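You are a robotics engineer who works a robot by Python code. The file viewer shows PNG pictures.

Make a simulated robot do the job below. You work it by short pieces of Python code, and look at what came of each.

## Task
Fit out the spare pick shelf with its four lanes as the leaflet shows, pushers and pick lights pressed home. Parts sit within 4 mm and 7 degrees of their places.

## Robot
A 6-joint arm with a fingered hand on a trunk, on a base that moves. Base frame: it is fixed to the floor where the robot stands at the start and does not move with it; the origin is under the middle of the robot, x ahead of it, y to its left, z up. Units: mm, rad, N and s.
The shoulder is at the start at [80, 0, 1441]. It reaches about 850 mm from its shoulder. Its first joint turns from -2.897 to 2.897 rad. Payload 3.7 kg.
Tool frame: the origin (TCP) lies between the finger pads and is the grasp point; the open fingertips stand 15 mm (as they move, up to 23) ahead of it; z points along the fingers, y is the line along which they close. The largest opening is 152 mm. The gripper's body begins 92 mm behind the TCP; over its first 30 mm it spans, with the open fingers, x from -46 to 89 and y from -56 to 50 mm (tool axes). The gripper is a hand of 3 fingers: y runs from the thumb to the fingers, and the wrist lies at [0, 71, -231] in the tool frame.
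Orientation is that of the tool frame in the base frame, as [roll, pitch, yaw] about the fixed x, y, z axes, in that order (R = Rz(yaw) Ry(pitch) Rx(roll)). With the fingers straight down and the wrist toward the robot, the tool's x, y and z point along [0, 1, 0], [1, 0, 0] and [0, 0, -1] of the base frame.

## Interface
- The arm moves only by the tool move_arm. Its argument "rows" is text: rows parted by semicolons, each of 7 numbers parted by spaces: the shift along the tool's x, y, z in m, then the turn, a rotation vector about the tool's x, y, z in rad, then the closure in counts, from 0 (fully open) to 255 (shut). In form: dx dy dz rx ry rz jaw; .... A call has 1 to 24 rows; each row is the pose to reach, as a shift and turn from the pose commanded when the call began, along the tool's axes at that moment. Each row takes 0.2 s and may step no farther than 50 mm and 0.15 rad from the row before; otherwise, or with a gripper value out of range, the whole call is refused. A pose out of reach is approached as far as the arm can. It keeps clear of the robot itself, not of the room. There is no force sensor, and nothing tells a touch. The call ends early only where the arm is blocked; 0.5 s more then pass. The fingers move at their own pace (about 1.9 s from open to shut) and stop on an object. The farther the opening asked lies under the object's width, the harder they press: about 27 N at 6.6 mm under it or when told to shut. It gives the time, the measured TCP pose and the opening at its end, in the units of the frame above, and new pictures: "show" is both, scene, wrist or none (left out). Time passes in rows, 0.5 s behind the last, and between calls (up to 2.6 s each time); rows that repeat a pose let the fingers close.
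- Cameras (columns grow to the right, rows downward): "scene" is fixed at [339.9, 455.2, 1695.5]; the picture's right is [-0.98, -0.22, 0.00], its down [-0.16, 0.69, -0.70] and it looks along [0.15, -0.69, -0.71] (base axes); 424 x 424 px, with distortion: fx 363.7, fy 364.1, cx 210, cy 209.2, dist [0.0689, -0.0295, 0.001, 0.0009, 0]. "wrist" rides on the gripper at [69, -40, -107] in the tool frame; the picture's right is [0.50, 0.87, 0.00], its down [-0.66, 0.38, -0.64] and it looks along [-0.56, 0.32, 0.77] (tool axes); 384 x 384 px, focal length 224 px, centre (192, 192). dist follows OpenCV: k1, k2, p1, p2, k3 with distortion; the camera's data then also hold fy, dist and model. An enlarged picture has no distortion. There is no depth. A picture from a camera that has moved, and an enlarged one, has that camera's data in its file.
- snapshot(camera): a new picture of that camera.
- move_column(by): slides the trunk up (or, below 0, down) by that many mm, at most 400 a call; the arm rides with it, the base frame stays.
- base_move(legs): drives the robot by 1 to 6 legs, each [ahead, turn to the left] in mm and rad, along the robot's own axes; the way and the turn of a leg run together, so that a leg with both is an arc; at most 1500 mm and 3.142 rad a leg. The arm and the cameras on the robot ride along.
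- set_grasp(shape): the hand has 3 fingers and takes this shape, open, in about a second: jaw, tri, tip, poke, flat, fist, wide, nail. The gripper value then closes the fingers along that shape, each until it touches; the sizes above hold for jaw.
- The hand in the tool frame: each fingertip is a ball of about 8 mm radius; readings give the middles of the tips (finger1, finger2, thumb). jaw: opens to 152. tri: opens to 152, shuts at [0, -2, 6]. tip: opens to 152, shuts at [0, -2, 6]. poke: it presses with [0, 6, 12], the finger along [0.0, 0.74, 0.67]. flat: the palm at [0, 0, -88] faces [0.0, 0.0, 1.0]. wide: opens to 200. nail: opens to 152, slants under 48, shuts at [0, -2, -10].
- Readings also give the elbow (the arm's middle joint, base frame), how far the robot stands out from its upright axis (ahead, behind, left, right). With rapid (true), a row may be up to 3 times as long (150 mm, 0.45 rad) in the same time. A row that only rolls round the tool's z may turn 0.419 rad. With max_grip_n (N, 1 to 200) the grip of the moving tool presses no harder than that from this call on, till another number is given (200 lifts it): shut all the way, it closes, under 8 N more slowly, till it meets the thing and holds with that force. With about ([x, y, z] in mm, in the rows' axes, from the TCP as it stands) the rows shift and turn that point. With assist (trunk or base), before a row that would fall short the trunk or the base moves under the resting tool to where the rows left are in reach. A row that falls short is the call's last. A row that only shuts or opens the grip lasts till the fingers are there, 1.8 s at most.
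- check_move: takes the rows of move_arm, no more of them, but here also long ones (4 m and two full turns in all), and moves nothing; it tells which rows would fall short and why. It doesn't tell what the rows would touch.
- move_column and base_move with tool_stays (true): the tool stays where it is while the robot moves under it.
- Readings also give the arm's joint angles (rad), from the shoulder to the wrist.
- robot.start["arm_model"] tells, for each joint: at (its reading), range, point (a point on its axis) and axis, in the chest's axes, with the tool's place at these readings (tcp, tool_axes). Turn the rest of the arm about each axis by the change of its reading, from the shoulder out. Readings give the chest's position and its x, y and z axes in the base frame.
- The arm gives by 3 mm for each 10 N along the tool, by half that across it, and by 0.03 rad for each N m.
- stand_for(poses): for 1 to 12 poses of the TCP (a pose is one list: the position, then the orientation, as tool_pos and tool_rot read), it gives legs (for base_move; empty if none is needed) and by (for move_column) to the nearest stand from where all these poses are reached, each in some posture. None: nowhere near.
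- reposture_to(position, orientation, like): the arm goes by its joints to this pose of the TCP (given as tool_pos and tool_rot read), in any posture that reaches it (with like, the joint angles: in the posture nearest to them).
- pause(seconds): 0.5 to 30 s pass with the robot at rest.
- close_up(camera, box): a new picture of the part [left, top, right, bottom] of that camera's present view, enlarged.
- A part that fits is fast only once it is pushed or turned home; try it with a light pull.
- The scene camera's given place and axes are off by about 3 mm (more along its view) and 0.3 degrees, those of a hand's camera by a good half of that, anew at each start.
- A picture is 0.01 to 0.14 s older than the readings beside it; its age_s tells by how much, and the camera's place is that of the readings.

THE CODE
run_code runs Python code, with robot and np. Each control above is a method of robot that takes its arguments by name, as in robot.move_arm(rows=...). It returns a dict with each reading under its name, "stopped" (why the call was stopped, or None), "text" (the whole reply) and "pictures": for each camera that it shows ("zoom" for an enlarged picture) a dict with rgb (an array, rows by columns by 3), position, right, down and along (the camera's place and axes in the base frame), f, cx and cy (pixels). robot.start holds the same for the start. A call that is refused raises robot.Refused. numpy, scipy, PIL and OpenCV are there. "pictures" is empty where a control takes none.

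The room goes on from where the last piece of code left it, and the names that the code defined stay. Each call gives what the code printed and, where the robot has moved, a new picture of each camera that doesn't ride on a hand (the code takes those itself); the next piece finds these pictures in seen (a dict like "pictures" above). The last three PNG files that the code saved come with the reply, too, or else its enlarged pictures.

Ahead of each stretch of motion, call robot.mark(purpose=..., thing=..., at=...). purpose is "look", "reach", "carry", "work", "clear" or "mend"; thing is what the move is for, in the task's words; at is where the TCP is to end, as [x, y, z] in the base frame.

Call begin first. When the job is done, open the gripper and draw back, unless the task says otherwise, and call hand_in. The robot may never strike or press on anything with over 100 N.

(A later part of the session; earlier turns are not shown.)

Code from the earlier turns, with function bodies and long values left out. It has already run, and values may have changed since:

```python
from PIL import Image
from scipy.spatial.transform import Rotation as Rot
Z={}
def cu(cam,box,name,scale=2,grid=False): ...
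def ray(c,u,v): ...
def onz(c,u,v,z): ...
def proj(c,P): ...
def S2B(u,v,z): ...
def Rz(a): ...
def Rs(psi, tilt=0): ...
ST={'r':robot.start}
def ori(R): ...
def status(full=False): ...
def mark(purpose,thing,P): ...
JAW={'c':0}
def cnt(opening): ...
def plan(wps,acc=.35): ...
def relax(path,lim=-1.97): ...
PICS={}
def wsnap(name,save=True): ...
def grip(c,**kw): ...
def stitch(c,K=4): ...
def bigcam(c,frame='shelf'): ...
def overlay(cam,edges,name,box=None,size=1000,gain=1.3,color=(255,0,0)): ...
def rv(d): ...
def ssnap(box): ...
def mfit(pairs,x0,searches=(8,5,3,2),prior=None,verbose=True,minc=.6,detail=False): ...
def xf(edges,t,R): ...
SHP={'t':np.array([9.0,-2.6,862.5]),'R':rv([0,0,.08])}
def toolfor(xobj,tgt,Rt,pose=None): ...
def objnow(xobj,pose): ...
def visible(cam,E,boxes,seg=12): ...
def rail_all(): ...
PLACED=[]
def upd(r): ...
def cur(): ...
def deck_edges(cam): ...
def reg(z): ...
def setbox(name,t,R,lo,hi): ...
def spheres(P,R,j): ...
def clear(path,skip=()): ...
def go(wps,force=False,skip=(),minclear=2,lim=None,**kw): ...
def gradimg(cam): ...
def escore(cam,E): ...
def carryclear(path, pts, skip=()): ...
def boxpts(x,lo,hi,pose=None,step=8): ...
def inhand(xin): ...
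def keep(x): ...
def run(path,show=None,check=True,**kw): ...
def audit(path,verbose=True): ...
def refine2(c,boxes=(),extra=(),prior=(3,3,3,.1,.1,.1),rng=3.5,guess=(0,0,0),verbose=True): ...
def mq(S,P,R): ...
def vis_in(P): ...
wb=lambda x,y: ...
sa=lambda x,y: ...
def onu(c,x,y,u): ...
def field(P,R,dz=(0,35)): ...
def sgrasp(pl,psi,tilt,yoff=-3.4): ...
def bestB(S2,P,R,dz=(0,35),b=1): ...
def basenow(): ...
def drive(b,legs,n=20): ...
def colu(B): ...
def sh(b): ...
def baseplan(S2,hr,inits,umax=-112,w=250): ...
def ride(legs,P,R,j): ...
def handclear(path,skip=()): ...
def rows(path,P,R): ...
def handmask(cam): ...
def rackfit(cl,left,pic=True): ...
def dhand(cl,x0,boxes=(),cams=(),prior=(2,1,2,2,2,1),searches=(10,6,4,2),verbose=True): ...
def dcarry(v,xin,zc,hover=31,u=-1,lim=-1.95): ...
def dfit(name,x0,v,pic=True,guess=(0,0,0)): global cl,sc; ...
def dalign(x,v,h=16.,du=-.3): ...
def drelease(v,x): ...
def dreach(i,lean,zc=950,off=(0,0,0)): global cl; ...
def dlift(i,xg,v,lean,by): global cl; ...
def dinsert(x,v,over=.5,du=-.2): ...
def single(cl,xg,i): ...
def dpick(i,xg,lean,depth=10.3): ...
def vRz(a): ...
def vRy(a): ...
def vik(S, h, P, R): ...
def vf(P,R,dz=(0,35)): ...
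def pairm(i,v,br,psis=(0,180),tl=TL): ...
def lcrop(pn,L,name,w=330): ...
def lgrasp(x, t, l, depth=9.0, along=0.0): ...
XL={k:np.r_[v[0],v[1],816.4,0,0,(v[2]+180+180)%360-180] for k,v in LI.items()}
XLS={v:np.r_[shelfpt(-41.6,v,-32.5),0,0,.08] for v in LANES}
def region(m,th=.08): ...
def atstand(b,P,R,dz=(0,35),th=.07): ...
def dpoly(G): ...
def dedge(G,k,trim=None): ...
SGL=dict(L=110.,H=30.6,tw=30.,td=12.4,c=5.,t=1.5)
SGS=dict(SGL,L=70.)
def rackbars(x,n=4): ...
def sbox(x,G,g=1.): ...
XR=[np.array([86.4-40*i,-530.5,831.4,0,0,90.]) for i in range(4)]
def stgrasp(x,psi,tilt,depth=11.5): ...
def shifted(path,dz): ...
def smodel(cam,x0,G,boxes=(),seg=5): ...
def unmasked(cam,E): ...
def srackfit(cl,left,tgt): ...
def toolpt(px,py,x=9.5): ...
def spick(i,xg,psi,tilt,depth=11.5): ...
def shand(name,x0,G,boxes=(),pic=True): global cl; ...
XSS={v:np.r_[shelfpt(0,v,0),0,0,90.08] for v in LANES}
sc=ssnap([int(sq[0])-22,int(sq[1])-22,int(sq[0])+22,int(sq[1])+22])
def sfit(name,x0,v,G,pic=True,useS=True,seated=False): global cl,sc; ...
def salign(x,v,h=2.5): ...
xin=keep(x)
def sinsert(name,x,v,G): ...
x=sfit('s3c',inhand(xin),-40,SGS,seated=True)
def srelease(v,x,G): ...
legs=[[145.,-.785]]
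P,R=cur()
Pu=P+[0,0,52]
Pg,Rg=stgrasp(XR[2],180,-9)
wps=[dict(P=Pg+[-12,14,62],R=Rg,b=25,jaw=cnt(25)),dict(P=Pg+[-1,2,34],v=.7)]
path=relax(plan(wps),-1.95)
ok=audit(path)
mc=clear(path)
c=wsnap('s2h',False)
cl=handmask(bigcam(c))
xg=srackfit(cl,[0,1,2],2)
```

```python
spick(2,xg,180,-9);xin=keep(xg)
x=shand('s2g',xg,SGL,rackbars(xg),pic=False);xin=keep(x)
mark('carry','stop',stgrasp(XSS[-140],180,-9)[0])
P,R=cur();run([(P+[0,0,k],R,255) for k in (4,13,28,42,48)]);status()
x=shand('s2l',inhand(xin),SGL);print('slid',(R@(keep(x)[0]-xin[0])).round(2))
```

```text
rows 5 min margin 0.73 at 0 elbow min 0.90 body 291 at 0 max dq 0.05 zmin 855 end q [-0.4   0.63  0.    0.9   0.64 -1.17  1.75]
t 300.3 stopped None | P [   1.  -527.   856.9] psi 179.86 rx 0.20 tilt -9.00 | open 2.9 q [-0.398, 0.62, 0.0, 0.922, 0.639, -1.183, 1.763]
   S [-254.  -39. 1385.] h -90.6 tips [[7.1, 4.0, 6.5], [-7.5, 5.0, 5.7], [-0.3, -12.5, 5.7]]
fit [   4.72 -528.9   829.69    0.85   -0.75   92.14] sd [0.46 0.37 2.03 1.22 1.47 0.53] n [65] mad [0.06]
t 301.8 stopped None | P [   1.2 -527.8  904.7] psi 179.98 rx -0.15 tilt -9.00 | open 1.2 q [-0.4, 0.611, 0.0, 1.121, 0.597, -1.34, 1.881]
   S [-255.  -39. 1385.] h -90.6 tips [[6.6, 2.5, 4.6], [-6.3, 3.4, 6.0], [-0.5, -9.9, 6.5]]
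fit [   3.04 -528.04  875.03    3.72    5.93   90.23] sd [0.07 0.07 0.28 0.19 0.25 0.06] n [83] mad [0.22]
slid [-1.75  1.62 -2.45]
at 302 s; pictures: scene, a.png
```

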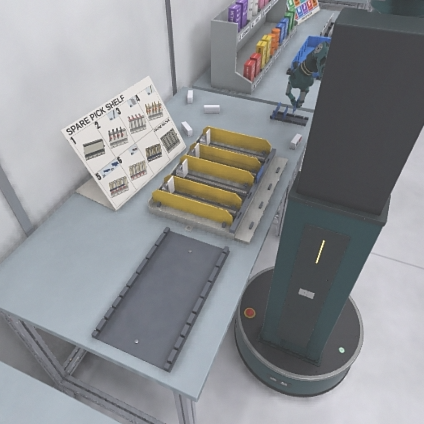

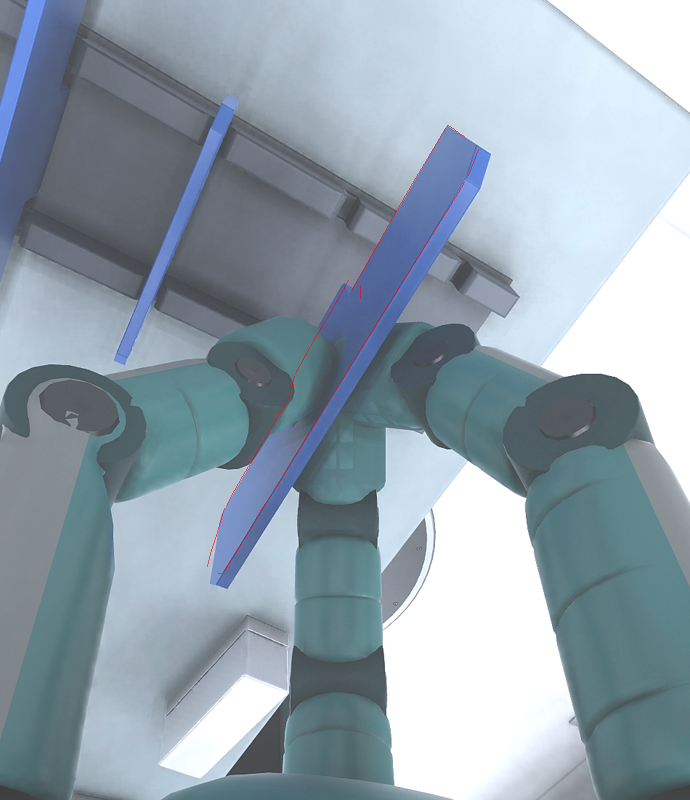

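```python
def multifit(cam,mk,x0,offs,searches=(6,4,3,2),prior=(3,3,3,4,4,4)):
    gradimg(cam);m=mk(x0);A=unmasked(cam,m(x0));R_=rv(x0[3:]);L=(A-x0[:3])@R_;cands=[]
    for o in offs:
        Rn=rv(o[3:])@R_;piv=R_@[0,0,20];t=x0[:3]+o[:3]+piv-rv(o[3:])@piv
        cands.append((escore(cam,t+L@Rn.T),np.r_[t,np.degrees(Rot.from_matrix(Rn).as_rotvec())]))
    cands.sort(key=lambda c:-c[0]);res=[]
    for s,xc in cands[:4]:
        x=mfit([(cam,m)],xc,searches=searches,prior=list(prior),minc=1.,verbose=False);res.append((escore(cam,x[:3]+L@rv(x[3:]).T),x))
    res.sort(key=lambda c:-c[0]);print('scores',[round(r[0],2) for r in res],res[0][1].round(2));return res[0][1],m
SOFF=[np.array([a,b_,d,r,p,0.]) for a in (-1,-.5,0,.5,1) for b_ in (-1,0,1) for d in (-8,-6,-4,-2,0,2) for r in (-2,0,2) for p in (-3,0,3)]
def shand(name,x0,G,boxes=(),pic=True,new=True):
    global cl
    if new: c=wsnap(name,False);stitch(c)
    cl=handmask(bigcam(PICS[name]));x,m=multifit(cl,lambda x:smodel(cl,x,G,boxes),x0,SOFF)
    if pic:overlay(cl,m(x),'a',box=[300,150,1250,1250],size=800,gain=1.3)
    return x
x0=objnow(xg,PICS['s2g']['pose']);print(x0)
x=shand('s2l',x0,SGL,new=False);print('slid',(x-x0).round(2))
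```

```text
[   5.3981839  -528.66498776  877.29055599    0.27579432    0.27436375   90.25029221]
scores [6.9, 6.9, 6.9, 6.9] [   4.02 -527.93  878.9     0.08    2.04   90.38]
slid [-1.38  0.74  1.61 -0.2   1.77  0.13]
at 302 s; pictures: a.png
```

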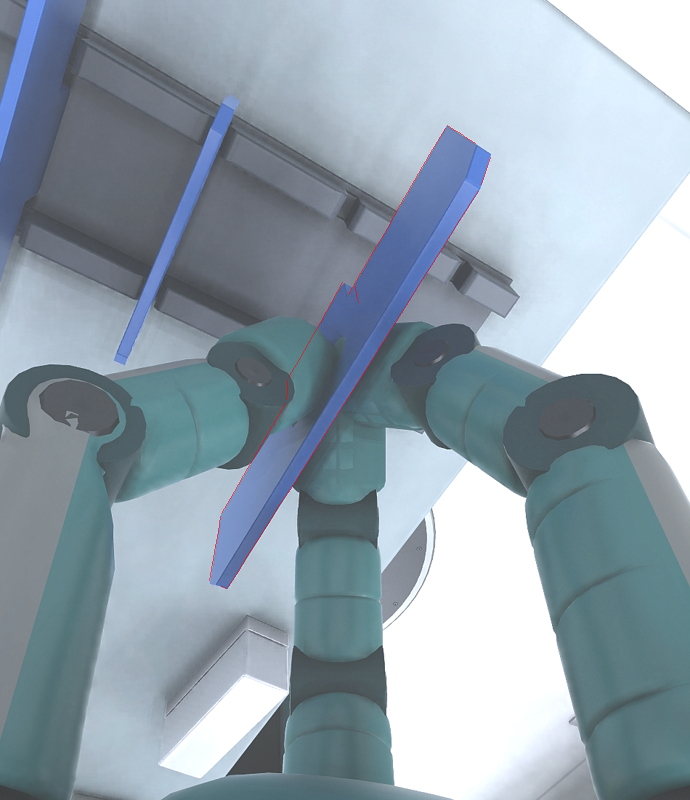

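```python
def sfit(name,x0,v,G,pic=True,useS=True,seated=False,multi=False):
    global cl,sc
    c=wsnap(name,False);stitch(c);pr=c['pose'];c['pose_read']=pr
    cl=refine2(c,sbox(x0,G,2),extra=deck_edges(bigcam(c)));ST['pose']=c['pose'];handmask(cl);x0=objnow(x0,pr)
    q=proj(dict(robot.start['pictures']['scene']),S2B(*(x0[:3]+[0,0,5])))[0];h=30;sc=ssnap([int(q[0])-h,int(q[1])-h,int(q[0])+h,int(q[1])+h])
    bx=PLACED+([(SHP['t'],SHP['R'],np.array([-7.5,-225,-40]),np.array([7.5,225,-.2]))] if seated else [])
    x,m=multifit(cl,lambda x:smodel(cl,x,G,bx),x0,SOFF if multi else [np.array([a,0,d,0,0,0.]) for a in (-.5,0,.5) for d in (-1,0,1)])
    ms=smodel(sc,x,G,bx)
    if useS: x=mfit([(cl,m),(sc,ms)],x,searches=(3,2),prior=[3,3,3,4,4,4],minc=1.)
    Rx_=rv(x[3:]);loc=lambda a:(SHP['R'].T@(x[:3]+Rx_@[a,0,-12]-SHP['t'])-[0,v+a,0]).round(2)
    print('tab corners -v',loc(-15),'+v',loc(15),'angles',np.degrees(Rot.from_matrix(Rx_@rv(XSS[v][3:]).T).as_rotvec()).round(2))
    if pic:
        overlay(cl,m(x)+cl['E'],'a',box=[250,100,1350,1300],size=900,gain=1.3);overlay(sc,ms(x)+xf(rail_all()[2:],SHP['t'],SHP['R']),'b',box=[0,0,sc['rgb'].shape[1],sc['rgb'].shape[0]],size=700,gain=1.3)
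    return x
xin=keep(x);HP=boxpts(x,(-55,-1.5,-12),(55,1.5,31))
Pt,Rt=toolfor(x,XSS[-140][:3]+[-1.5,-1,22],rv(XSS[-140][3:]));print(Pt,ori(Rt));P,R=cur()
wps=[dict(P=(0,-330,945),b=80),dict(P=(Pt[0],Pt[1],946),R=Rt,b=20),dict(P=Pt,v=.5)]
path=relax(plan(wps),-1.95);ok=audit(path);mc=clear(path);cc=carryclear(path,HP)
assert ok and mc>5 and cc>5
run(path);status()
x=sfit('s2a',inhand(xin),-140,SGL,multi=True)
```

```text
[   4.31316693 -143.98819019  910.22225848] psi 179.66 rx 1.19 tilt -7.74
rows 13 min margin 0.18 at 9 elbow min 1.16 body 65 at 12 max dq 0.20 zmin 906 end q [-1.2  -0.25  0.    2.31  0.15 -1.34  2.74]
clearance [('dv-200', (22, 8, 10)), ('trk-140', (25, 12, 10)), ('rail', (31, 12, 5)), ('dv-80', (37, 12, 6))]
carried [('trk-140', (8, 12)), ('dv-200', (9, 10)), ('rail', (10, 12)), ('dv-80', (10, 11))]
t 304.9 stopped None | P [   2.8 -144.2  910.9] psi 179.84 rx 0.94 tilt -7.62 | open 1.2 q [-1.206, -0.251, 0.0, 2.313, 0.148, -1.349, 2.742]
   S [-254.  -39. 1385.] h -90.6 tips [[6.6, 2.5, 4.6], [-5.6, 2.8, 4.9], [-0.5, -9.9, 6.5]]
fit [-1.8  -1.16  1.24 -0.05  0.01  0.03] sd [0.11 0.06 0.11 0.06 0.13 0.02] n [97] mad [0.1]
scores [6.06, 6.06, 6.06, 6.06] [   7.94 -142.59  883.74    0.12   -0.14   89.94]
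fit [   7.91 -142.59  883.66    0.1    -0.13   89.95] sd [0.03 0.04 0.11 0.11 0.13 0.04] n [101, 67] mad [0.04, 0.14]
tab corners -v [-1.31  0.05  9.12] +v [-1.24  0.05  9.2 ] angles [ 0.15 -0.02 -0.13]
at 305 s; pictures: scene, a.png, b.png
```

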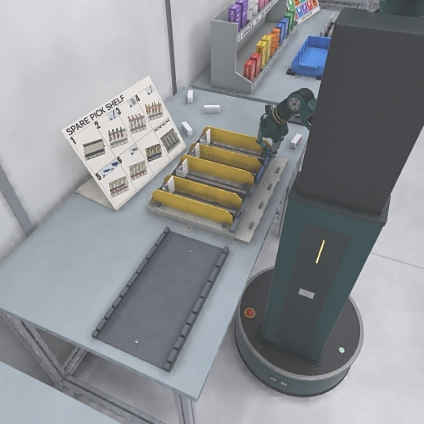

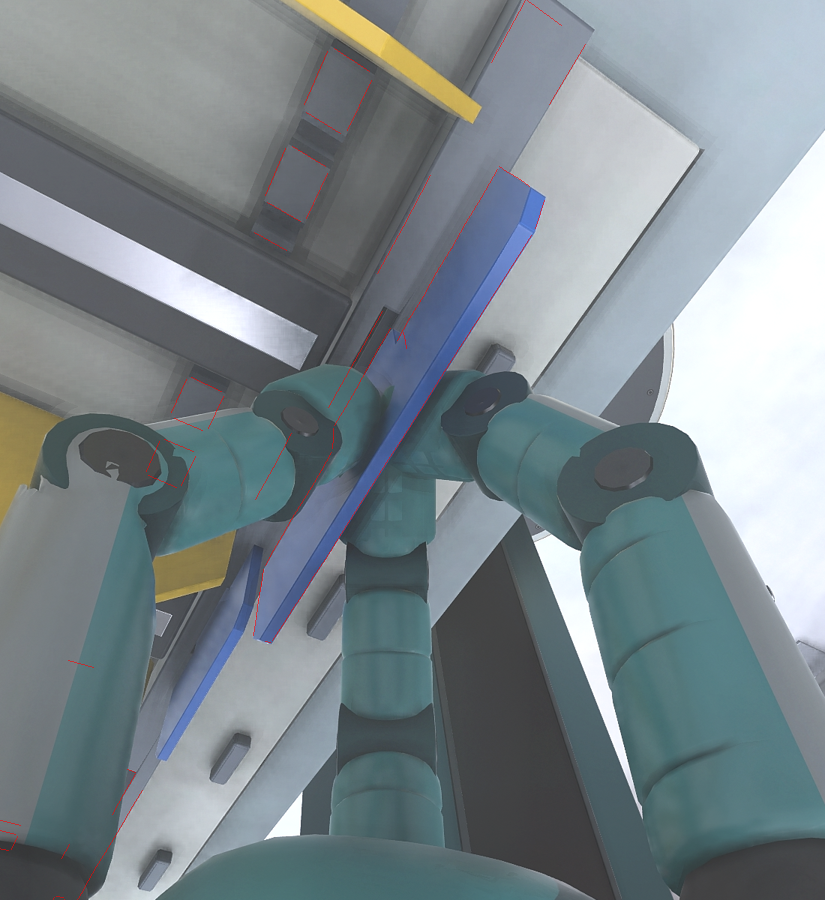

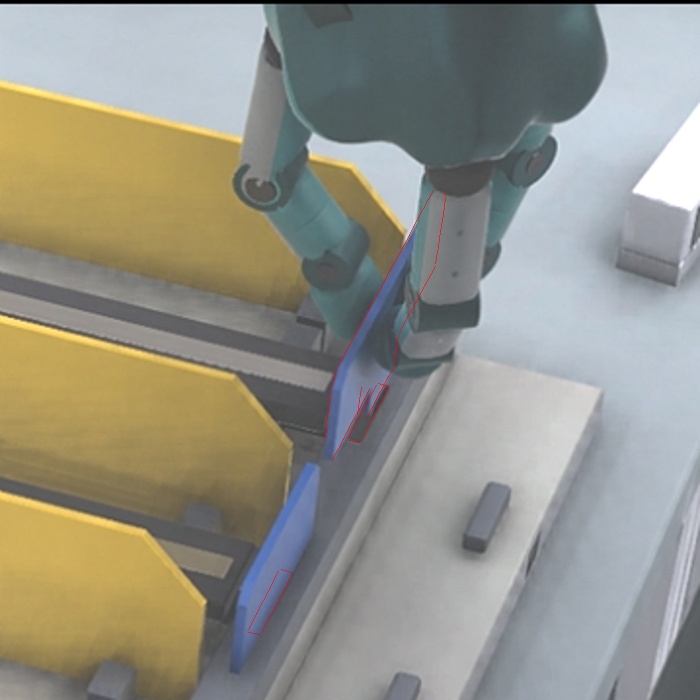

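```python
def taboff(x,v):
    Rx_=rv(x[3:]);return np.array([SHP['R'].T@(x[:3]+Rx_@[a,0,-12]-SHP['t'])-[0,v+a,0] for a in (-15,15)])
xin=keep(x);salign(x,-140)
x=sfit('s2b',inhand(xin),-140,SGL);o=taboff(x,-140)
if np.abs(o[:,0]).max()<.35 and np.abs(o[:,1]).max()<.45: x,ok=sinsert('s2',x,-140,SGL)
```

```text
rows 3 min margin 0.26 at 0 elbow min 2.28 body 65 at 2 max dq 0.01 zmin 903 end q [-1.21 -0.25  0.    2.28  0.15 -1.32  2.74]
t 306.0 stopped None | P [   4.  -143.9  904.1] psi 179.84 rx 0.94 tilt -7.62 | open 1.2 q [-1.206, -0.255, 0.0, 2.292, 0.15, -1.326, 2.738]
   S [-254.  -39. 1385.] h -90.6 tips [[6.6, 2.5, 4.6], [-5.6, 2.8, 4.9], [-0.5, -9.9, 6.5]]
fit [-1.82 -0.54  0.16 -0.07  0.01  0.  ] sd [0.1  0.03 0.09 0.04 0.12 0.02] n [101] mad [0.11]
scores [6.01, 6.01, 6.01, 6.01] [   9.29 -142.94  878.24    0.2    -0.18   89.93]
fit [   9.25 -142.95  878.1     0.11   -0.13   89.96] sd [0.03 0.04 0.11 0.11 0.14 0.04] n [98, 66] mad [0.06, 0.17]
tab corners -v [ 0.02 -0.31  3.56] +v [ 0.09 -0.31  3.64] angles [ 0.16 -0.01 -0.12]
t 307.1 stopped None | P [   4.3 -140.6  895.9] psi 179.84 rx 0.94 tilt -7.62 | open 1.7 q [-1.206, -0.262, 0.0, 2.265, 0.152, -1.295, 2.733]
   S [-254.  -39. 1385.] h -90.6 tips [[6.6, 2.5, 4.6], [-5.6, 2.8, 4.9], [-0.5, -9.9, 6.5]]
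fit [-1.58  2.79 -0.29 -0.03 -0.03 -0.02] sd [0.08 0.04 0.09 0.05 0.12 0.02] n [104] mad [0.12]
scores [6.14, 6.14, 6.14, 6.14] [   9.31 -143.    870.48   -0.11   -0.26   89.92]
fit [   9.33 -143.    870.56   -0.11   -0.25   89.92] sd [0.03 0.04 0.12 0.11 0.13 0.04] n [94, 52] mad [0.06, 0.09]
tab corners -v [ 0.14 -0.38 -3.97] +v [ 0.23 -0.38 -3.92] angles [ 0.09 -0.23 -0.16]
t 308.2 stopped None | P [   3.1 -143.4  888.8] psi 179.84 rx 0.94 tilt -7.62 | open 1.6 q [-1.206, -0.269, 0.0, 2.239, 0.152, -1.262, 2.728]
   S [-254.  -39. 1385.] h -90.6 tips [[6.6, 2.5, 4.6], [-6.2, 3.3, 5.5], [-0.5, -9.9, 6.5]]
fit [-3.07  0.18  0.73 -0.1  -0.01  0.01] sd [0.06 0.03 0.07 0.04 0.12 0.02] n [105] mad [0.09]
scores [5.77, 5.77, 5.75, 5.74] [   9.61 -143.17  862.47   -0.27   -0.21   89.88]
fit [   9.6  -143.16  862.39   -0.25   -0.27   89.86] sd [0.04 0.05 0.14 0.11 0.15 0.05] n [90, 34] mad [0.05, 0.33]
tab corners -v [  0.42  -0.56 -12.12] +v [  0.53  -0.56 -12.11] angles [ 0.01 -0.33 -0.22]
at 308 s; pictures: scene, a.png, b.png
```

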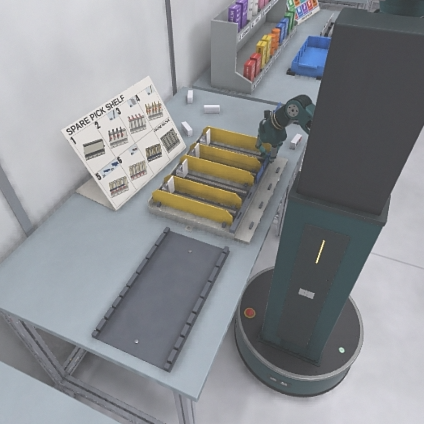

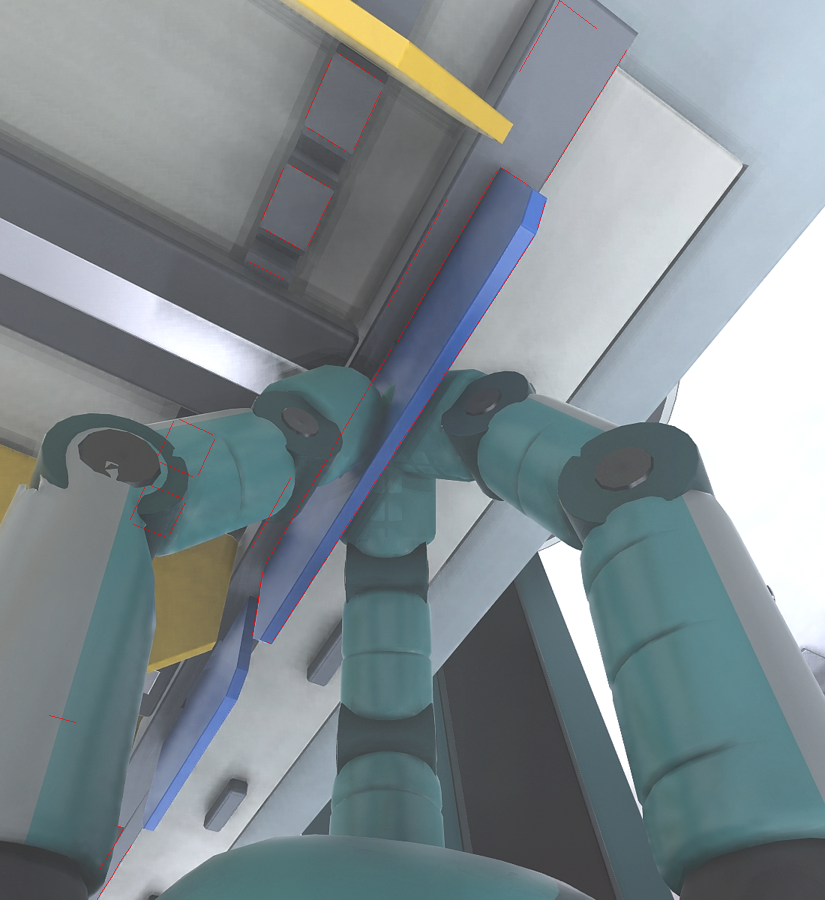

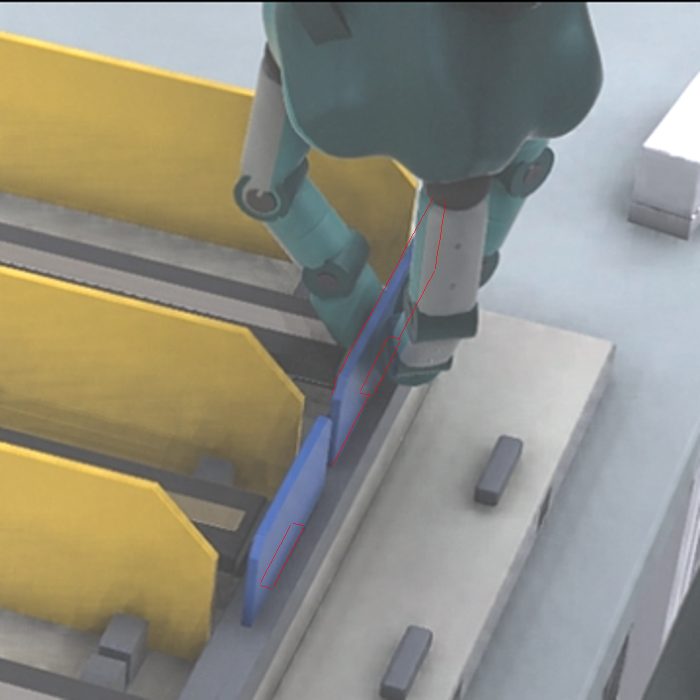

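```python
srelease(-140,x,SGL)
for pn,nm in (('p3h','a'),('p4_pre','b')):
    cam=bigcam(PICS[pn]);E=[((610,-700,816),(610,-200,816)),((592,-700,816.4),(592,-200,816.4))]+[((592,v,816),(592,v,1000)) for v in (-515,-700)]+[((540,-620,816.4),(592,-620,816.4))]
    E=visible(cam,E,[],seg=10);overlay(cam,E,nm,box=[0,0,1536,1536],size=900,gain=1.2)
z=cu('scene',[140,40,220,120],'c',2)
```

```text
t 309.7 stopped None | P [   3.5 -143.5  889. ] psi 179.87 rx 1.11 tilt -7.56 | open 28.1 q [-1.206, -0.269, 0.0, 2.241, 0.154, -1.26, 2.726]
   S [-254.  -40. 1385.] h -90.6 tips [[17.3, 10.3, 6.2], [-16.6, 10.7, 5.5], [-0.1, -24.1, 5.7]]
at 310 s; pictures: scene, a.png, b.png, c.png
```

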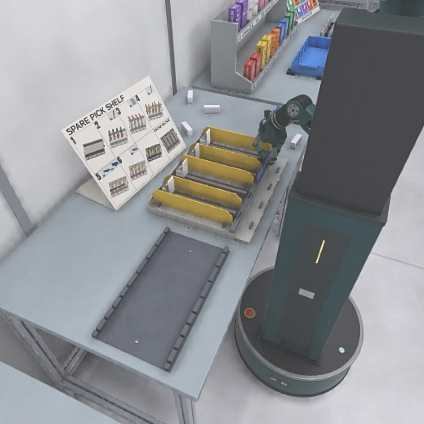

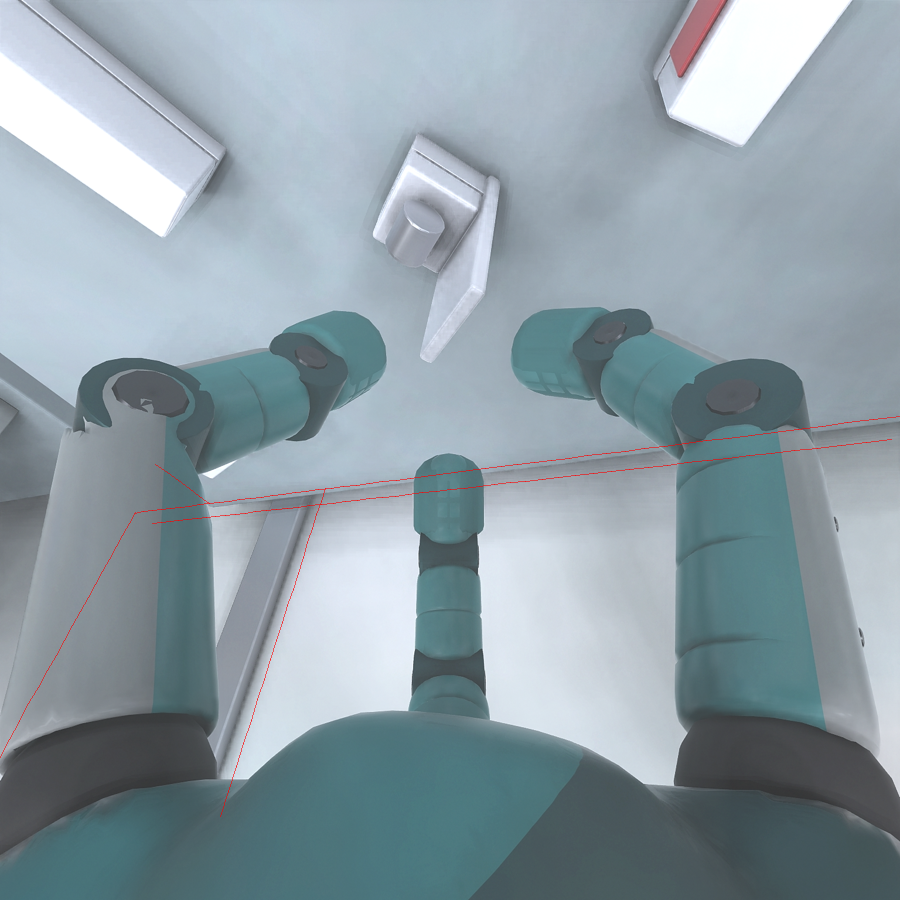

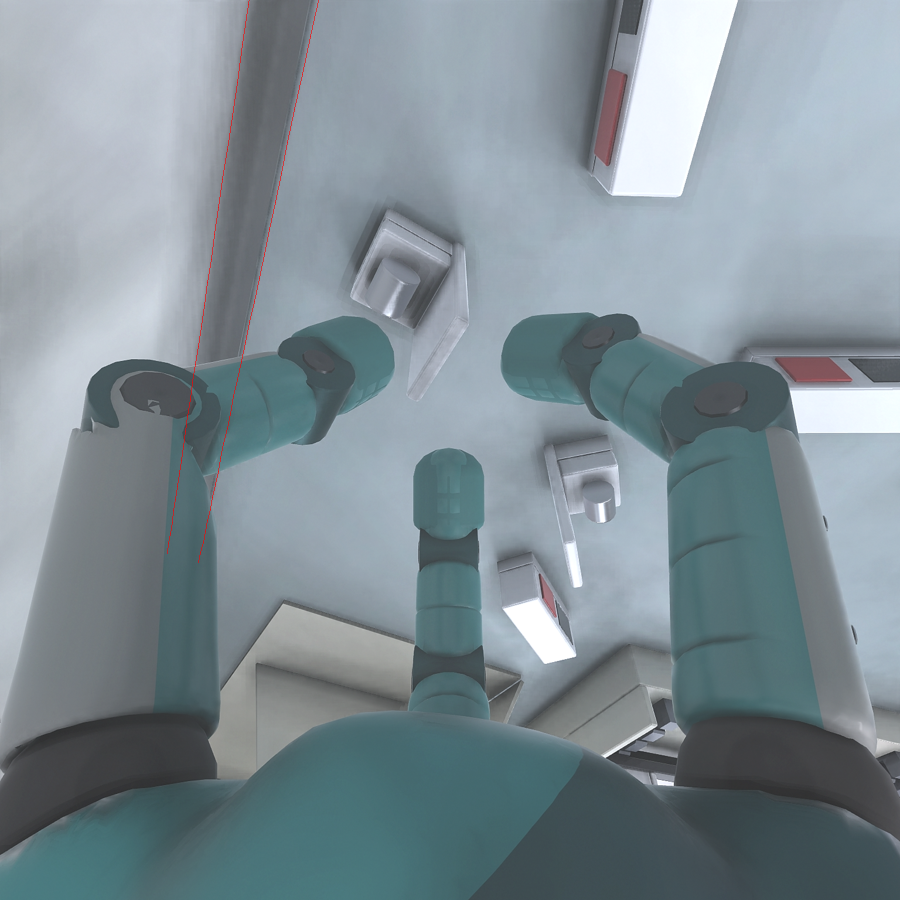

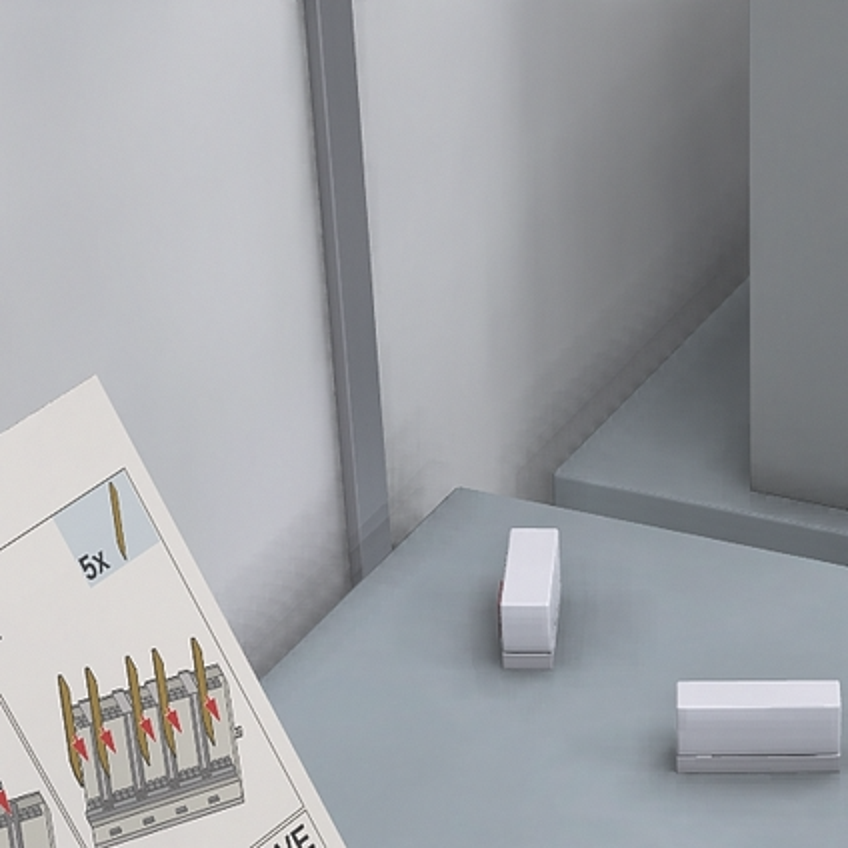

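```python
zc=reg(Z['c']);cam=bigcam(PICS['p3h']);k=1536/900
def isect(a,b):
    (o1,d1),(o2,d2)=a,b;t=np.linalg.solve(np.c_[d1[:2],-d2[:2]],(o2-o1)[:2]);return (o1+d1*t[0])[:2].round(1)
for nm,ps,pw in (('near side on wall',(335,380),(282,590)),('front edge near',(346,380),(270,590)),('front edge far',(380,380),(237,590))):
    print(nm,isect(ray(zc,*ps),ray(cam,pw[0]*k,pw[1]*k)))
im=Image.fromarray(np.clip(cam['rgb']*1.3,0,255).astype(np.uint8)).crop((340,840,640,1340)).resize((600,1000),Image.BICUBIC);im.save('a.png')
print('table corner',onz(zc,461,488,816.4).round(),'next',onz(zc,555,472,816.4).round())
```

```text
near side on wall [ 613.3 -543.3]
front edge near [ 613.6 -553.7]
front edge far [ 610.3 -579.2]
table corner [ 593. -620.  816.] next [ 559. -652.  816.]
at 310 s; pictures: a.png
```

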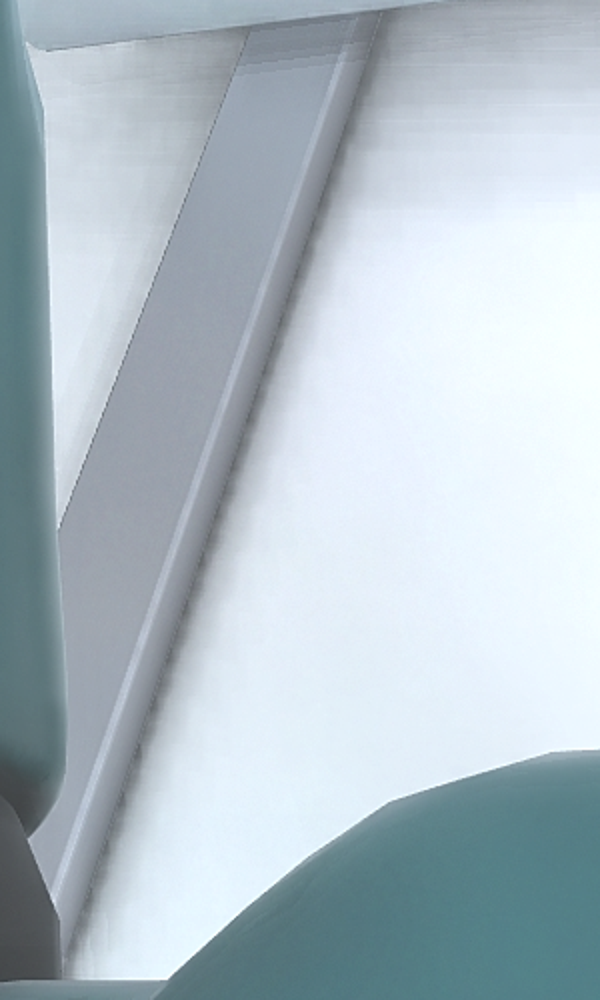

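```python
setbox('post',(0,0,0),np.eye(3),(608,-590,0),(700,-540,2500));setbox('roomwall',(0,0,0),np.eye(3),(612,-2000,0),(700,2000,2500))
for b in ([-62,-225,0],[-50,-230,0],[-75,-235,-.1]):
  b=np.array(b,float);print(b,colu(b[None]).round())
  for t in (10,15):
    print(t,[atstand(b,*stgrasp(XR[i],0,t)) for i in (0,1)],[atstand(b,*stgrasp(XSS[v],180,t),dz=(0,30)) for v in (160,60)])
  for t in (-15,-10,0):
    print(' L4',t,atstand(b,*lgrasp(XL['L4'],t,4)),atstand(b,*lgrasp(XLS[160],t,4)),' L3',atstand(b,*lgrasp(XL['L3'],t,15)),atstand(b,*lgrasp(XLS[60],t,15)),'L2',atstand(b,*lgrasp(XL['L2'],-t,15)),'L1',atstand(b,*lgrasp(XL['L1'],t,15)))
for b in ([-45,130,0],[-45,180,0],[-45,230,0]):
  b=np.array(b,float);print(b)
  for t in (-10,0,10,15):
    print(' ',t,[atstand(b,*lgrasp(XL[k],t,15)) for k in ('L1','L2')],[atstand(b,*lgrasp(XLS[v],t,15)) for v in (60,-40,-140)])
```

```text
[ -62. -225.    0.] [-134.]
10 ['A0.19[1435-1475]', 'A0.27[1415-1475]'] ['A0.29[1395-1475]', 'A0.21[1425-1475]']
15 ['A0.23[1425-1475]', 'A0.32[1385-1475]'] ['A0.27[1375-1475]', 'A0.19[1405-1475]']
 L4 -15 B0.51[1105-1425] B0.45[1315-1475]  L3 A0.41[1275-1475] B0.33[1325-1475] L2 A0.30[1415-1475] L1 A0.25[1425-1475]
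 L4 -10 B0.47[1105-1405] B0.46[1335-1475]  L3 A0.44[1275-1475] B0.35[1355-1475] L2 A0.25[1425-1475] L1 A0.21[1405-1475]
 L4 0 B0.36[1105-1355] B0.39[1375-1475]  L3 A0.44[1265-1475] B0.36[1395-1475] L2 A0.18[1445-1475] L1 A0.08[1375-1475]
[ -50. -230.    0.] [-122.]
10 ['A0.20[1435-1475]', 'A0.29[1405-1475]'] ['A0.27[1395-1475]', 'A0.18[1435-1475]']
15 ['A0.25[1415-1475]', 'A0.34[1385-1475]'] ['A0.25[1375-1475]', 'A0.16[1415-1475]']
 L4 -15 B0.53[1105-1445] B0.44[1305-1475]  L3 A0.42[1285-1475] B0.30[1325-1475] L2 A0.28[1415-1475] L1 A0.19[1415-1475]
 L4 -10 B0.48[1105-1425] B0.44[1325-1475]  L3 A0.45[1285-1475] B0.31[1345-1475] L2 A0.23[1435-1475] L1 A0.14[1395-1475]
 L4 0 B0.38[1115-1375] B0.40[1365-1475]  L3 A0.44[1275-1475] B0.35[1395-1475] L2 A0.16[1455-1475] L1 A0.08[1375-1475]
[ -75.  -235.    -0.1] [-135.]
10 ['A0.14[1455-1475]', 'A0.22[1425-1475]'] ['A0.26[1375-1475]', 'A0.19[1415-1475]']
15 ['A0.18[1435-1475]', 'A0.27[1405-1475]'] ['A0.23[1355-1475]', 'A0.17[1385-1475]']
 L4 -15 B0.51[1105-1425] B0.43[1315-1475]  L3 A0.39[1275-1465] B0.31[1335-1475] L2 A0.28[1415-1475] L1 A0.22[1425-1475]
 L4 -10 B0.47[1105-1405] B0.43[1335-1475]  L3 A0.45[1275-1475] B0.33[1355-1475] L2 A0.25[1425-1475] L1 A0.15[1405-1475]
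 L4 0 B0.36[1105-1345] B0.36[1365-1475]  L3 A0.48[1265-1475] B0.33[1395-1475] L2 A0.18[1445-1475] L1 A0.01[]
[-45. 130.   0.]
  -10 ['A0.15[1315-1355]', 'A0.10[1225-1245]'] ['A0.06[]', 'A0.28[1415-1475]', 'A0.25[1425-1475]']
  0 ['A0.28[1305-1435]', 'A0.25[1245-1355]'] ['A-0.06[]', 'A0.24[1375-1475]', 'A0.35[1385-1475]']
  10 ['A0.37[1285-1475]', 'A0.38[1225-1425]'] ['A-0.16[]', 'A0.10[1375-1475]', 'A0.29[1345-1475]']
  15 ['A0.35[1265-1475]', 'A0.43[1215-1445]'] ['A-0.19[]', 'A0.04[]', 'A0.28[1325-1475]']
[-45. 180.   0.]
  -10 ['A0.08[1235-1235]', 'A-1.00[]'] ['A0.21[1405-1475]', 'A0.25[1425-1475]', 'A0.28[1415-1475]']
  0 ['A0.22[1255-1345]', 'A0.19[1165-1265]'] ['A0.08[1385-1475]', 'A0.28[1385-1475]', 'A0.34[1385-1475]']
  10 ['A0.34[1245-1415]', 'A0.33[1165-1365]'] ['A-0.05[]', 'A0.26[1345-1475]', 'A0.34[1345-1475]']
  15 ['A0.41[1225-1445]', 'A0.39[1155-1395]'] ['A-0.10[]', 'A0.19[1355-1475]', 'A0.32[1325-1475]']
[-45. 230.   0.]
  -10 ['A-1.00[]', 'A-1.00[]'] ['A0.28[1415-1475]', 'A0.25[1425-1475]', 'A0.31[1395-1475]']
  0 ['A0.12[1155-1205]', 'A-0.06[]'] ['A0.24[1375-1475]', 'A0.35[1385-1475]', 'A0.36[1375-1475]']
  10 ['A0.27[1175-1335]', 'A0.27[1105-1275]'] ['A0.10[1375-1475]', 'A0.29[1345-1475]', 'A0.34[1335-1475]']
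  15 ['A0.33[1165-1365]', 'A0.34[1105-1325]'] ['A0.04[]', 'A0.28[1325-1475]', 'A0.33[1315-1475]']
at 310 s; pictures: none, as the robot has not moved
```

```python
legs=baseplan(np.array([20,-227]),(-1,1),[[.8,0,3,1.58]],umax=-118);legs=[[float(a),float(b_)] for a,b_ in legs]
B=drive(basenow(),legs);print(np.hypot(B[:,0]+60,B[:,1]+575).min())
P,R=cur();rp=ride(legs,P+[0,0,72],R,JAW['c']);assert handclear(rp)>20;print(rp[-1][0])
mark('clear','stop',P+[0,0,72])
upd(robot.move_column(by=72));status()
Pg,Rg=stgrasp(XR[1],0,12);mark('reach','stop',Pg)
upd(robot.base_move(legs=legs));status();print(basenow())
```

```text
542 [[286.2, 0.957], [75.0, 0.604]] [ -60. -226.] -1.0 col -119.0
349.41298253349686
hand clearance [('dv0', (34, 35, 5)), ('dv-80', (34, 22, 5)), ('dv-200', (50, 6, 0)), ('sp-140', (50, 1, 5))]
[129.11347438  31.13894381 961.        ]
t 311.2 stopped None | P [   4.4 -143.2  958.8] psi 179.73 rx 0.94 tilt -7.62 | open 22.8 q [-1.206, -0.271, 0.0, 2.234, 0.154, -1.255, 2.726]
   S [-255.  -39. 1456.] h -90.6 tips [[17.3, 10.3, 6.2], [-16.6, 10.7, 5.5], [1.2, -19.4, 6.7]]
t 316.1 stopped None | P [128.6  24.1 960.5] psi 268.90 rx 1.05 tilt -7.85 | open 22.8 q [-1.208, -0.271, 0.0, 2.236, 0.15, -1.253, 2.728]
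   S [  21. -232. 1457.] h -1.5 tips [[17.3, 10.3, 6.2], [-16.6, 10.7, 5.5], [1.2, -19.4, 6.7]]
[ -58.84086836 -230.56116106   -0.03072617]
at 316 s; pictures: scene
```

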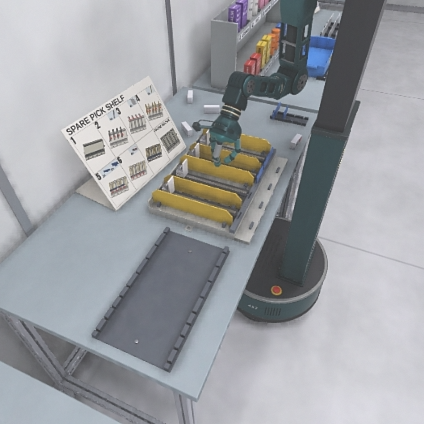

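```python
def colclear(path):
    b=basenow();m=1e9
    for P,R,j in path:
        S_=spheres(P,R,j)[:20];l=(S_[:,:3]-np.r_[b[:2],0])@Rz(b[2])
        m=min(m,(np.hypot(np.maximum(l[:,0]+72,0),np.maximum(np.abs(l[:,1])-120,0))-S_[:,3]).min())
    print('hand to column %.0f'%m);return m
wps=[dict(P=Pg+[0,4,75],R=Rg,mode='joint',dip=-1.9,arc=25,jaw=cnt(25),b=30),dict(P=Pg+[0,0,34],v=.7)]
path=relax(plan(wps),-1.95);ok=audit(path);mc=clear(path);cm=colclear(path)
for p,r,j in path[::4]:print(p.round(0),'lean %.0f'%np.degrees(np.arccos(-r[2,2])))
assert ok and mc>10 and cm>20
run(path);status()
c=wsnap('s1h',False);stitch(c);cl=handmask(bigcam(c))
xg=srackfit(cl,[0,1],1);print(xg)
```

```text
rows 23 min margin 0.06 at 9 elbow min 1.80 body 52 at 10 max dq 0.28 zmin 891 end q [ 1.16 -0.09  0.    1.8  -0.73 -1.77 -1.24]
clearance [('st1', (13, 22, 0)), ('pu-140', (19, 5, 10)), ('pu-40', (20, 4, 10)), ('st0', (22, 22, 0))]
hand to column 144
[134.  19. 960.] lean 9
[226. -88. 964.] lean 29
[ 300. -242.  993.] lean 49
[ 310. -413. 1000.] lean 53
[ 202. -528.  966.] lean 37
[  51. -527.  921.] lean 12
t 321.1 stopped None | P [  50.3 -530.2  890.8] psi 0.03 rx -0.03 tilt 12.09 | open 24.1 q [1.162, -0.094, 0.0, 1.806, -0.731, -1.766, -1.243]
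   S [  21. -233. 1457.] h -1.5 tips [[18.2, 9.9, 5.4], [-17.1, 9.9, 6.4], [-0.2, -19.7, 5.9]]
fit [-0.89 -0.97 -0.54  0.03] sd [0.03 0.05 0.08 0.03] n [118] mad [0.14]
[  45.51200189 -531.46919418  830.86226967    0.            0.           90.03342276]
at 321 s; pictures: scene, a.png
```

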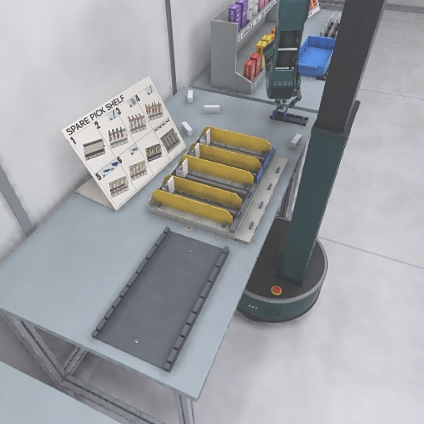

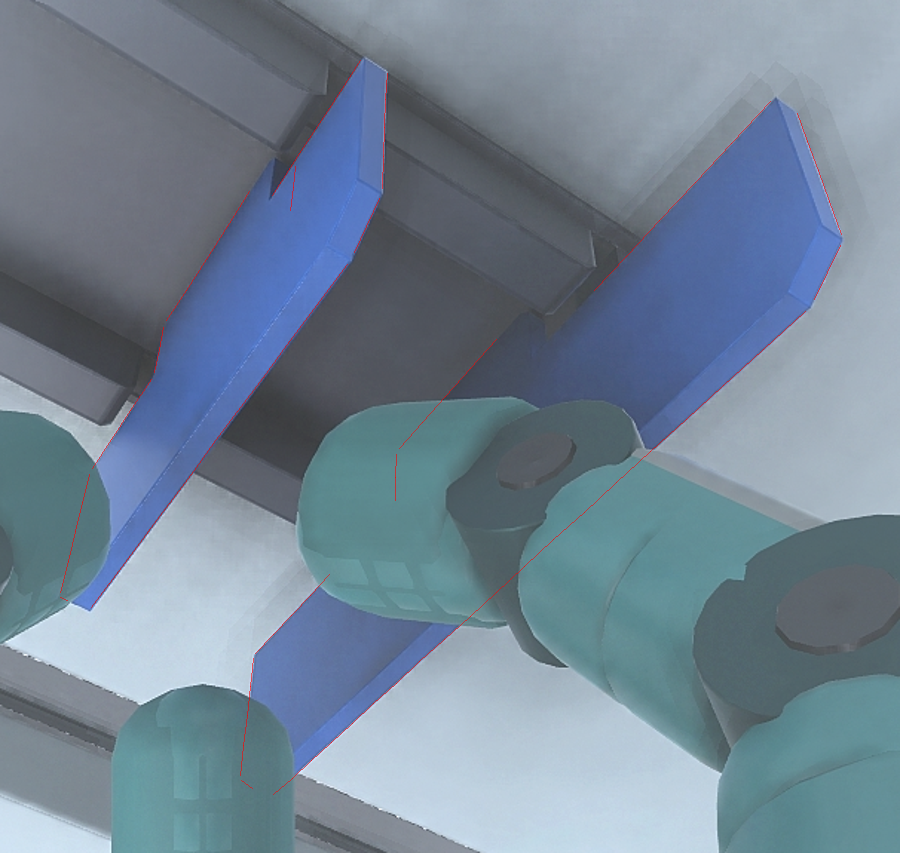

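```python
spick(1,xg,0,12,depth=11);x=shand('s1g',xg,SGS,rackbars(xg));x=xg.copy();xin=keep(x)
def scarry(v,x,G,arc=25,off=(-1.5,-1,23),zl=948):
    HP=boxpts(x,(-G['L']/2,-1.5,-12),(G['L']/2,1.5,31));xs=XSS[v].copy();Rs_t=rv([0,0,180])@rv(xs[3:])
    Pt,Rt=toolfor(x,xs[:3]+off,Rs_t);print(Pt,ori(Rt));P,R=cur()
    wps=[dict(P=P+[0,0,62],b=30),dict(P=(Pt[0],Pt[1],zl),R=Rt,mode='joint',arc=arc,b=22),dict(P=Pt,v=.5)]
    path=relax(plan(wps),-1.95);ok=audit(path);mc=clear(path[2:]);cc=carryclear(path[3:],HP);cm=colclear(path)
    for p,r,j in path[::3]:print(p.round(0),ori(r))
    return path,ok and mc>5 and cc>5 and cm>15
path,ok=scarry(160,x,SGS,arc=35);print(ok)
```

```text
rows 5 min margin 0.25 at 0 elbow min 1.67 body 85 at 0 max dq 0.04 zmin 857 end q [ 1.17 -0.09  0.    1.67 -0.72 -1.67 -1.16]
t 323.9 stopped None | P [  49.  -530.9  855.9] psi 0.03 rx -0.03 tilt 12.20 | open 2.5 q [1.166, -0.089, 0.0, 1.672, -0.719, -1.667, -1.155]
   S [  21. -233. 1457.] h -1.5 tips [[5.7, 4.4, 6.0], [-5.4, 3.3, 5.8], [-0.2, -10.7, 6.1]]
scores [6.64, 6.63, 6.63, 6.62] [  45.71 -531.15  830.94    0.63   -2.28   89.98]
[  3.81984846 155.86881533 910.53773033] psi 180.08 rx -0.03 tilt 12.20
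rows 29 min margin 0.09 at 12 elbow min 1.59 body 59 at 26 max dq 0.13 zmin 864 end q [-1.85  0.15  0.    1.59 -0.73 -1.7  -1.36]
clearance [('pu60', (14, 18, 10)), ('dv120', (23, 26, 1)), ('trk160', (25, 26, 10)), ('dv200', (26, 26, 5))]
carried [('pu60', (2, 17)), ('dv120', (3, 22)), ('dv200', (7, 22)), ('trk160', (8, 25))]
hand to column 145
[  49. -531.  864.] psi 0.03 rx -0.03 tilt 12.20
[ 109. -525.  926.] psi 11.51 rx -0.06 tilt 12.18
[ 225. -476.  942.] psi 35.03 rx -0.09 tilt 12.17
[ 315. -381.  955.] psi 58.55 rx -0.11 tilt 12.17
[ 361. -254.  963.] psi 82.03 rx -0.12 tilt 12.16
[ 354. -119.  966.] psi 104.96 rx -0.12 tilt 12.16
[296.   4. 965.] psi 127.22 rx -0.11 tilt 12.16
[197.  97. 959.] psi 148.84 rx -0.09 tilt 12.17
[ 71. 148. 952.] psi 169.89 rx -0.06 tilt 12.18
[  4. 156. 918.] psi 180.08 rx -0.03 tilt 12.20
False
at 324 s; pictures: scene, a.png
```

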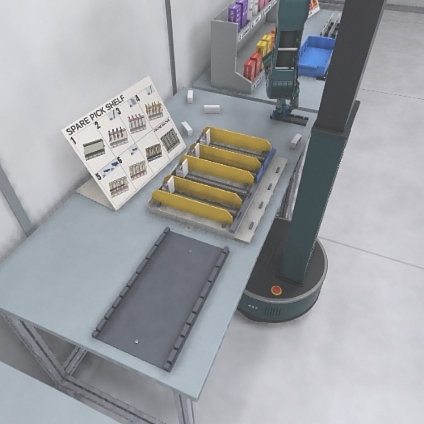

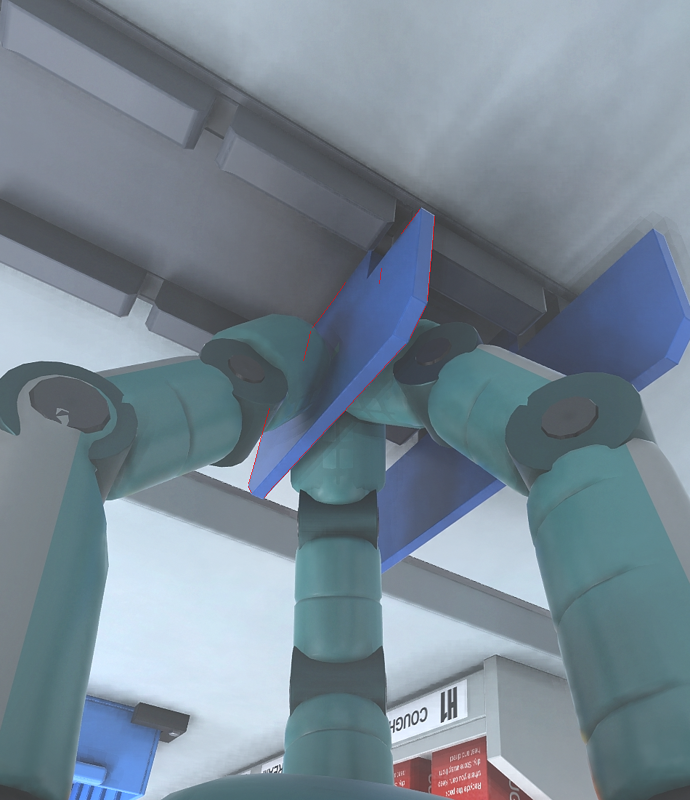

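```python
def flip(x): return np.r_[x[:3],np.degrees(Rot.from_matrix(rv(x[3:])@rv([0,0,180])).as_rotvec())]
def scarry(v,x,G,off=(-1.5,-1,23),vias=()):
    HP=boxpts(x,(-G['L']/2,-1.5,-12),(G['L']/2,1.5,31));xs=XSS[v].copy()
    Pt,Rt=toolfor(x,xs[:3]+off,rv(xs[3:]));print(Pt,ori(Rt));P,R=cur()
    wps=[dict(P=P+[0,0,66],b=30)]+[dict(P=p,R=Rs(a,12),b=90) for p,a in vias]+[dict(P=(Pt[0],Pt[1],968),R=Rt,b=28),dict(P=Pt,v=.5)]
    path=relax(plan(wps),-1.95);ok=audit(path);mc=clear(path[2:]);cc=carryclear(path[3:],HP);cm=colclear(path)
    return path,ok and mc>5 and cc>5 and cm>15
x=flip(xg);xin=keep(x)
path,ok=scarry(160,x,SGS,vias=[((205,-410,960),40),((240,-230,975),88),((170,-10,978),138)]);assert ok
mark('carry','stop',path[-1][0]-[0,0,23])
run(path);status()
x=sfit('s1a',inhand(xin),160,SGS,multi=True)
```

```text
[  3.81984846 155.86881533 910.53773033] psi 180.08 rx -0.03 tilt 12.20
rows 29 min margin 0.06 at 7 elbow min 1.59 body 1 at 12 max dq 0.17 zmin 864 end q [-1.85  0.15  0.    1.59 -0.73 -1.7  -1.36]
clearance [('dv120', (23, 26, 1)), ('trk160', (25, 26, 10)), ('dv200', (26, 26, 5)), ('rail', (31, 26, 0))]
carried [('trk160', (8, 25)), ('pu-140', (9, 12)), ('dv120', (10, 23)), ('rail', (11, 25))]
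hand to column 123
Traceback (most recent call last):
  File "code202", line 11, in <module>
    run(path);status()
    ~~~^^^^^^
  File "code108", line 9, in run
    r=upd(robot.move_arm(rows=rows(part,P,R),**a)); JAW['c']=part[-1][2]
          ~~~~~~~~~~~~~~^^^^^^^^^^^^^^^^^^^^^^^^^
Refused: row 1 steps farther than a row can; nothing moved
at 327 s; pictures: scene
```

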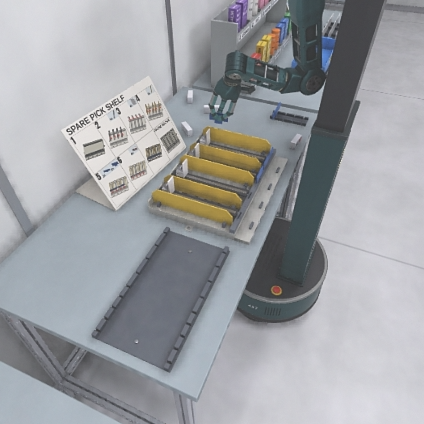

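```python
def split(path,P,R):
    out=[]
    for p,r,j in path:
        v=Rot.from_matrix(r@R.T).as_rotvec();n=int(np.ceil(max(np.linalg.norm(p-P)/48.5,np.linalg.norm(v)/.143,1e-6)))
        out+=[(P+(p-P)*s,Rot.from_rotvec(v*s).as_matrix()@R,j) for s in np.arange(1,n+1)/n];P,R=p,r
    return out
def run(path,show=None,check=True,**kw):
    P,R=cur();path=split(path,P,R); k=int(np.ceil(len(path)/24)); n=int(np.ceil(len(path)/k))
    if check:
        sub=path[::-1][::k][::-1];ck=robot.check_move(rows=rows(sub,P,R))['text']
        if 'fall short' in ck: raise RuntimeError(ck[:500])
    for i in range(0,len(path),n):
        part=path[i:i+n]
        r=upd(robot.move_arm(rows=rows(part,P,R),**kw)); JAW['c']=part[-1][2]
        bad=[(k_,v) for k_,v in r.items() if k_.startswith('out of reach')]
        if r['stopped'] or bad: print('STOPPED',r['stopped'],bad);raise RuntimeError('short')
        P,R=part[-1][:2]
    return r
status();print(path[14][0],ori(path[14][1]))
assert np.linalg.norm(cur()[0]-path[14][0])<6
ST['pose']=path[14][:2];run(path[15:]);status()
x=sfit('s1a',inhand(xin),160,SGS,multi=True)
```

```text
t 327.5 stopped None | P [ 225.2 -191.4  975.7] psi 100.66 rx -0.63 tilt 16.73 | open 2.3 q [-0.677, -0.384, 0.0, 2.358, -0.799, -1.95, -1.318]
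   S [  21. -233. 1457.] h -1.5 tips [[5.9, 3.6, 5.2], [-4.8, 2.7, 4.7], [-0.7, -10.1, 6.4]]
[ 225.87862378 -192.45369668  975.21630453] psi 100.52 rx -0.26 tilt 16.72
t 331.1 stopped None | P [  4.4 158.6 914. ] psi 179.98 rx -0.14 tilt 12.55 | open 2.3 q [-1.848, 0.157, 0.0, 1.602, -0.731, -1.709, -1.363]
   S [  21. -233. 1457.] h -1.5 tips [[5.9, 3.6, 5.2], [-4.8, 2.7, 4.7], [-0.7, -10.1, 6.4]]
fit [-0.36  2.51  0.77  0.02 -0.01 -0.07] sd [0.12 0.07 0.09 0.07 0.13 0.03] n [86] mad [0.03]
scores [5.66, 5.65, 5.65, 5.65] [  7.66 156.95 888.58  -0.58   2.93  89.27]
fit [  7.7  156.79 888.72  -0.62   3.05  89.32] sd [0.05 0.15 0.12 0.14 0.16 0.06] n [41, 34] mad [0.11, 0.09]
tab corners -v [-1.59 -1.08 14.85] +v [-1.22 -1.11 13.62] angles [-2.34  1.54 -0.74]
at 331 s; pictures: scene, a.png, b.png
```

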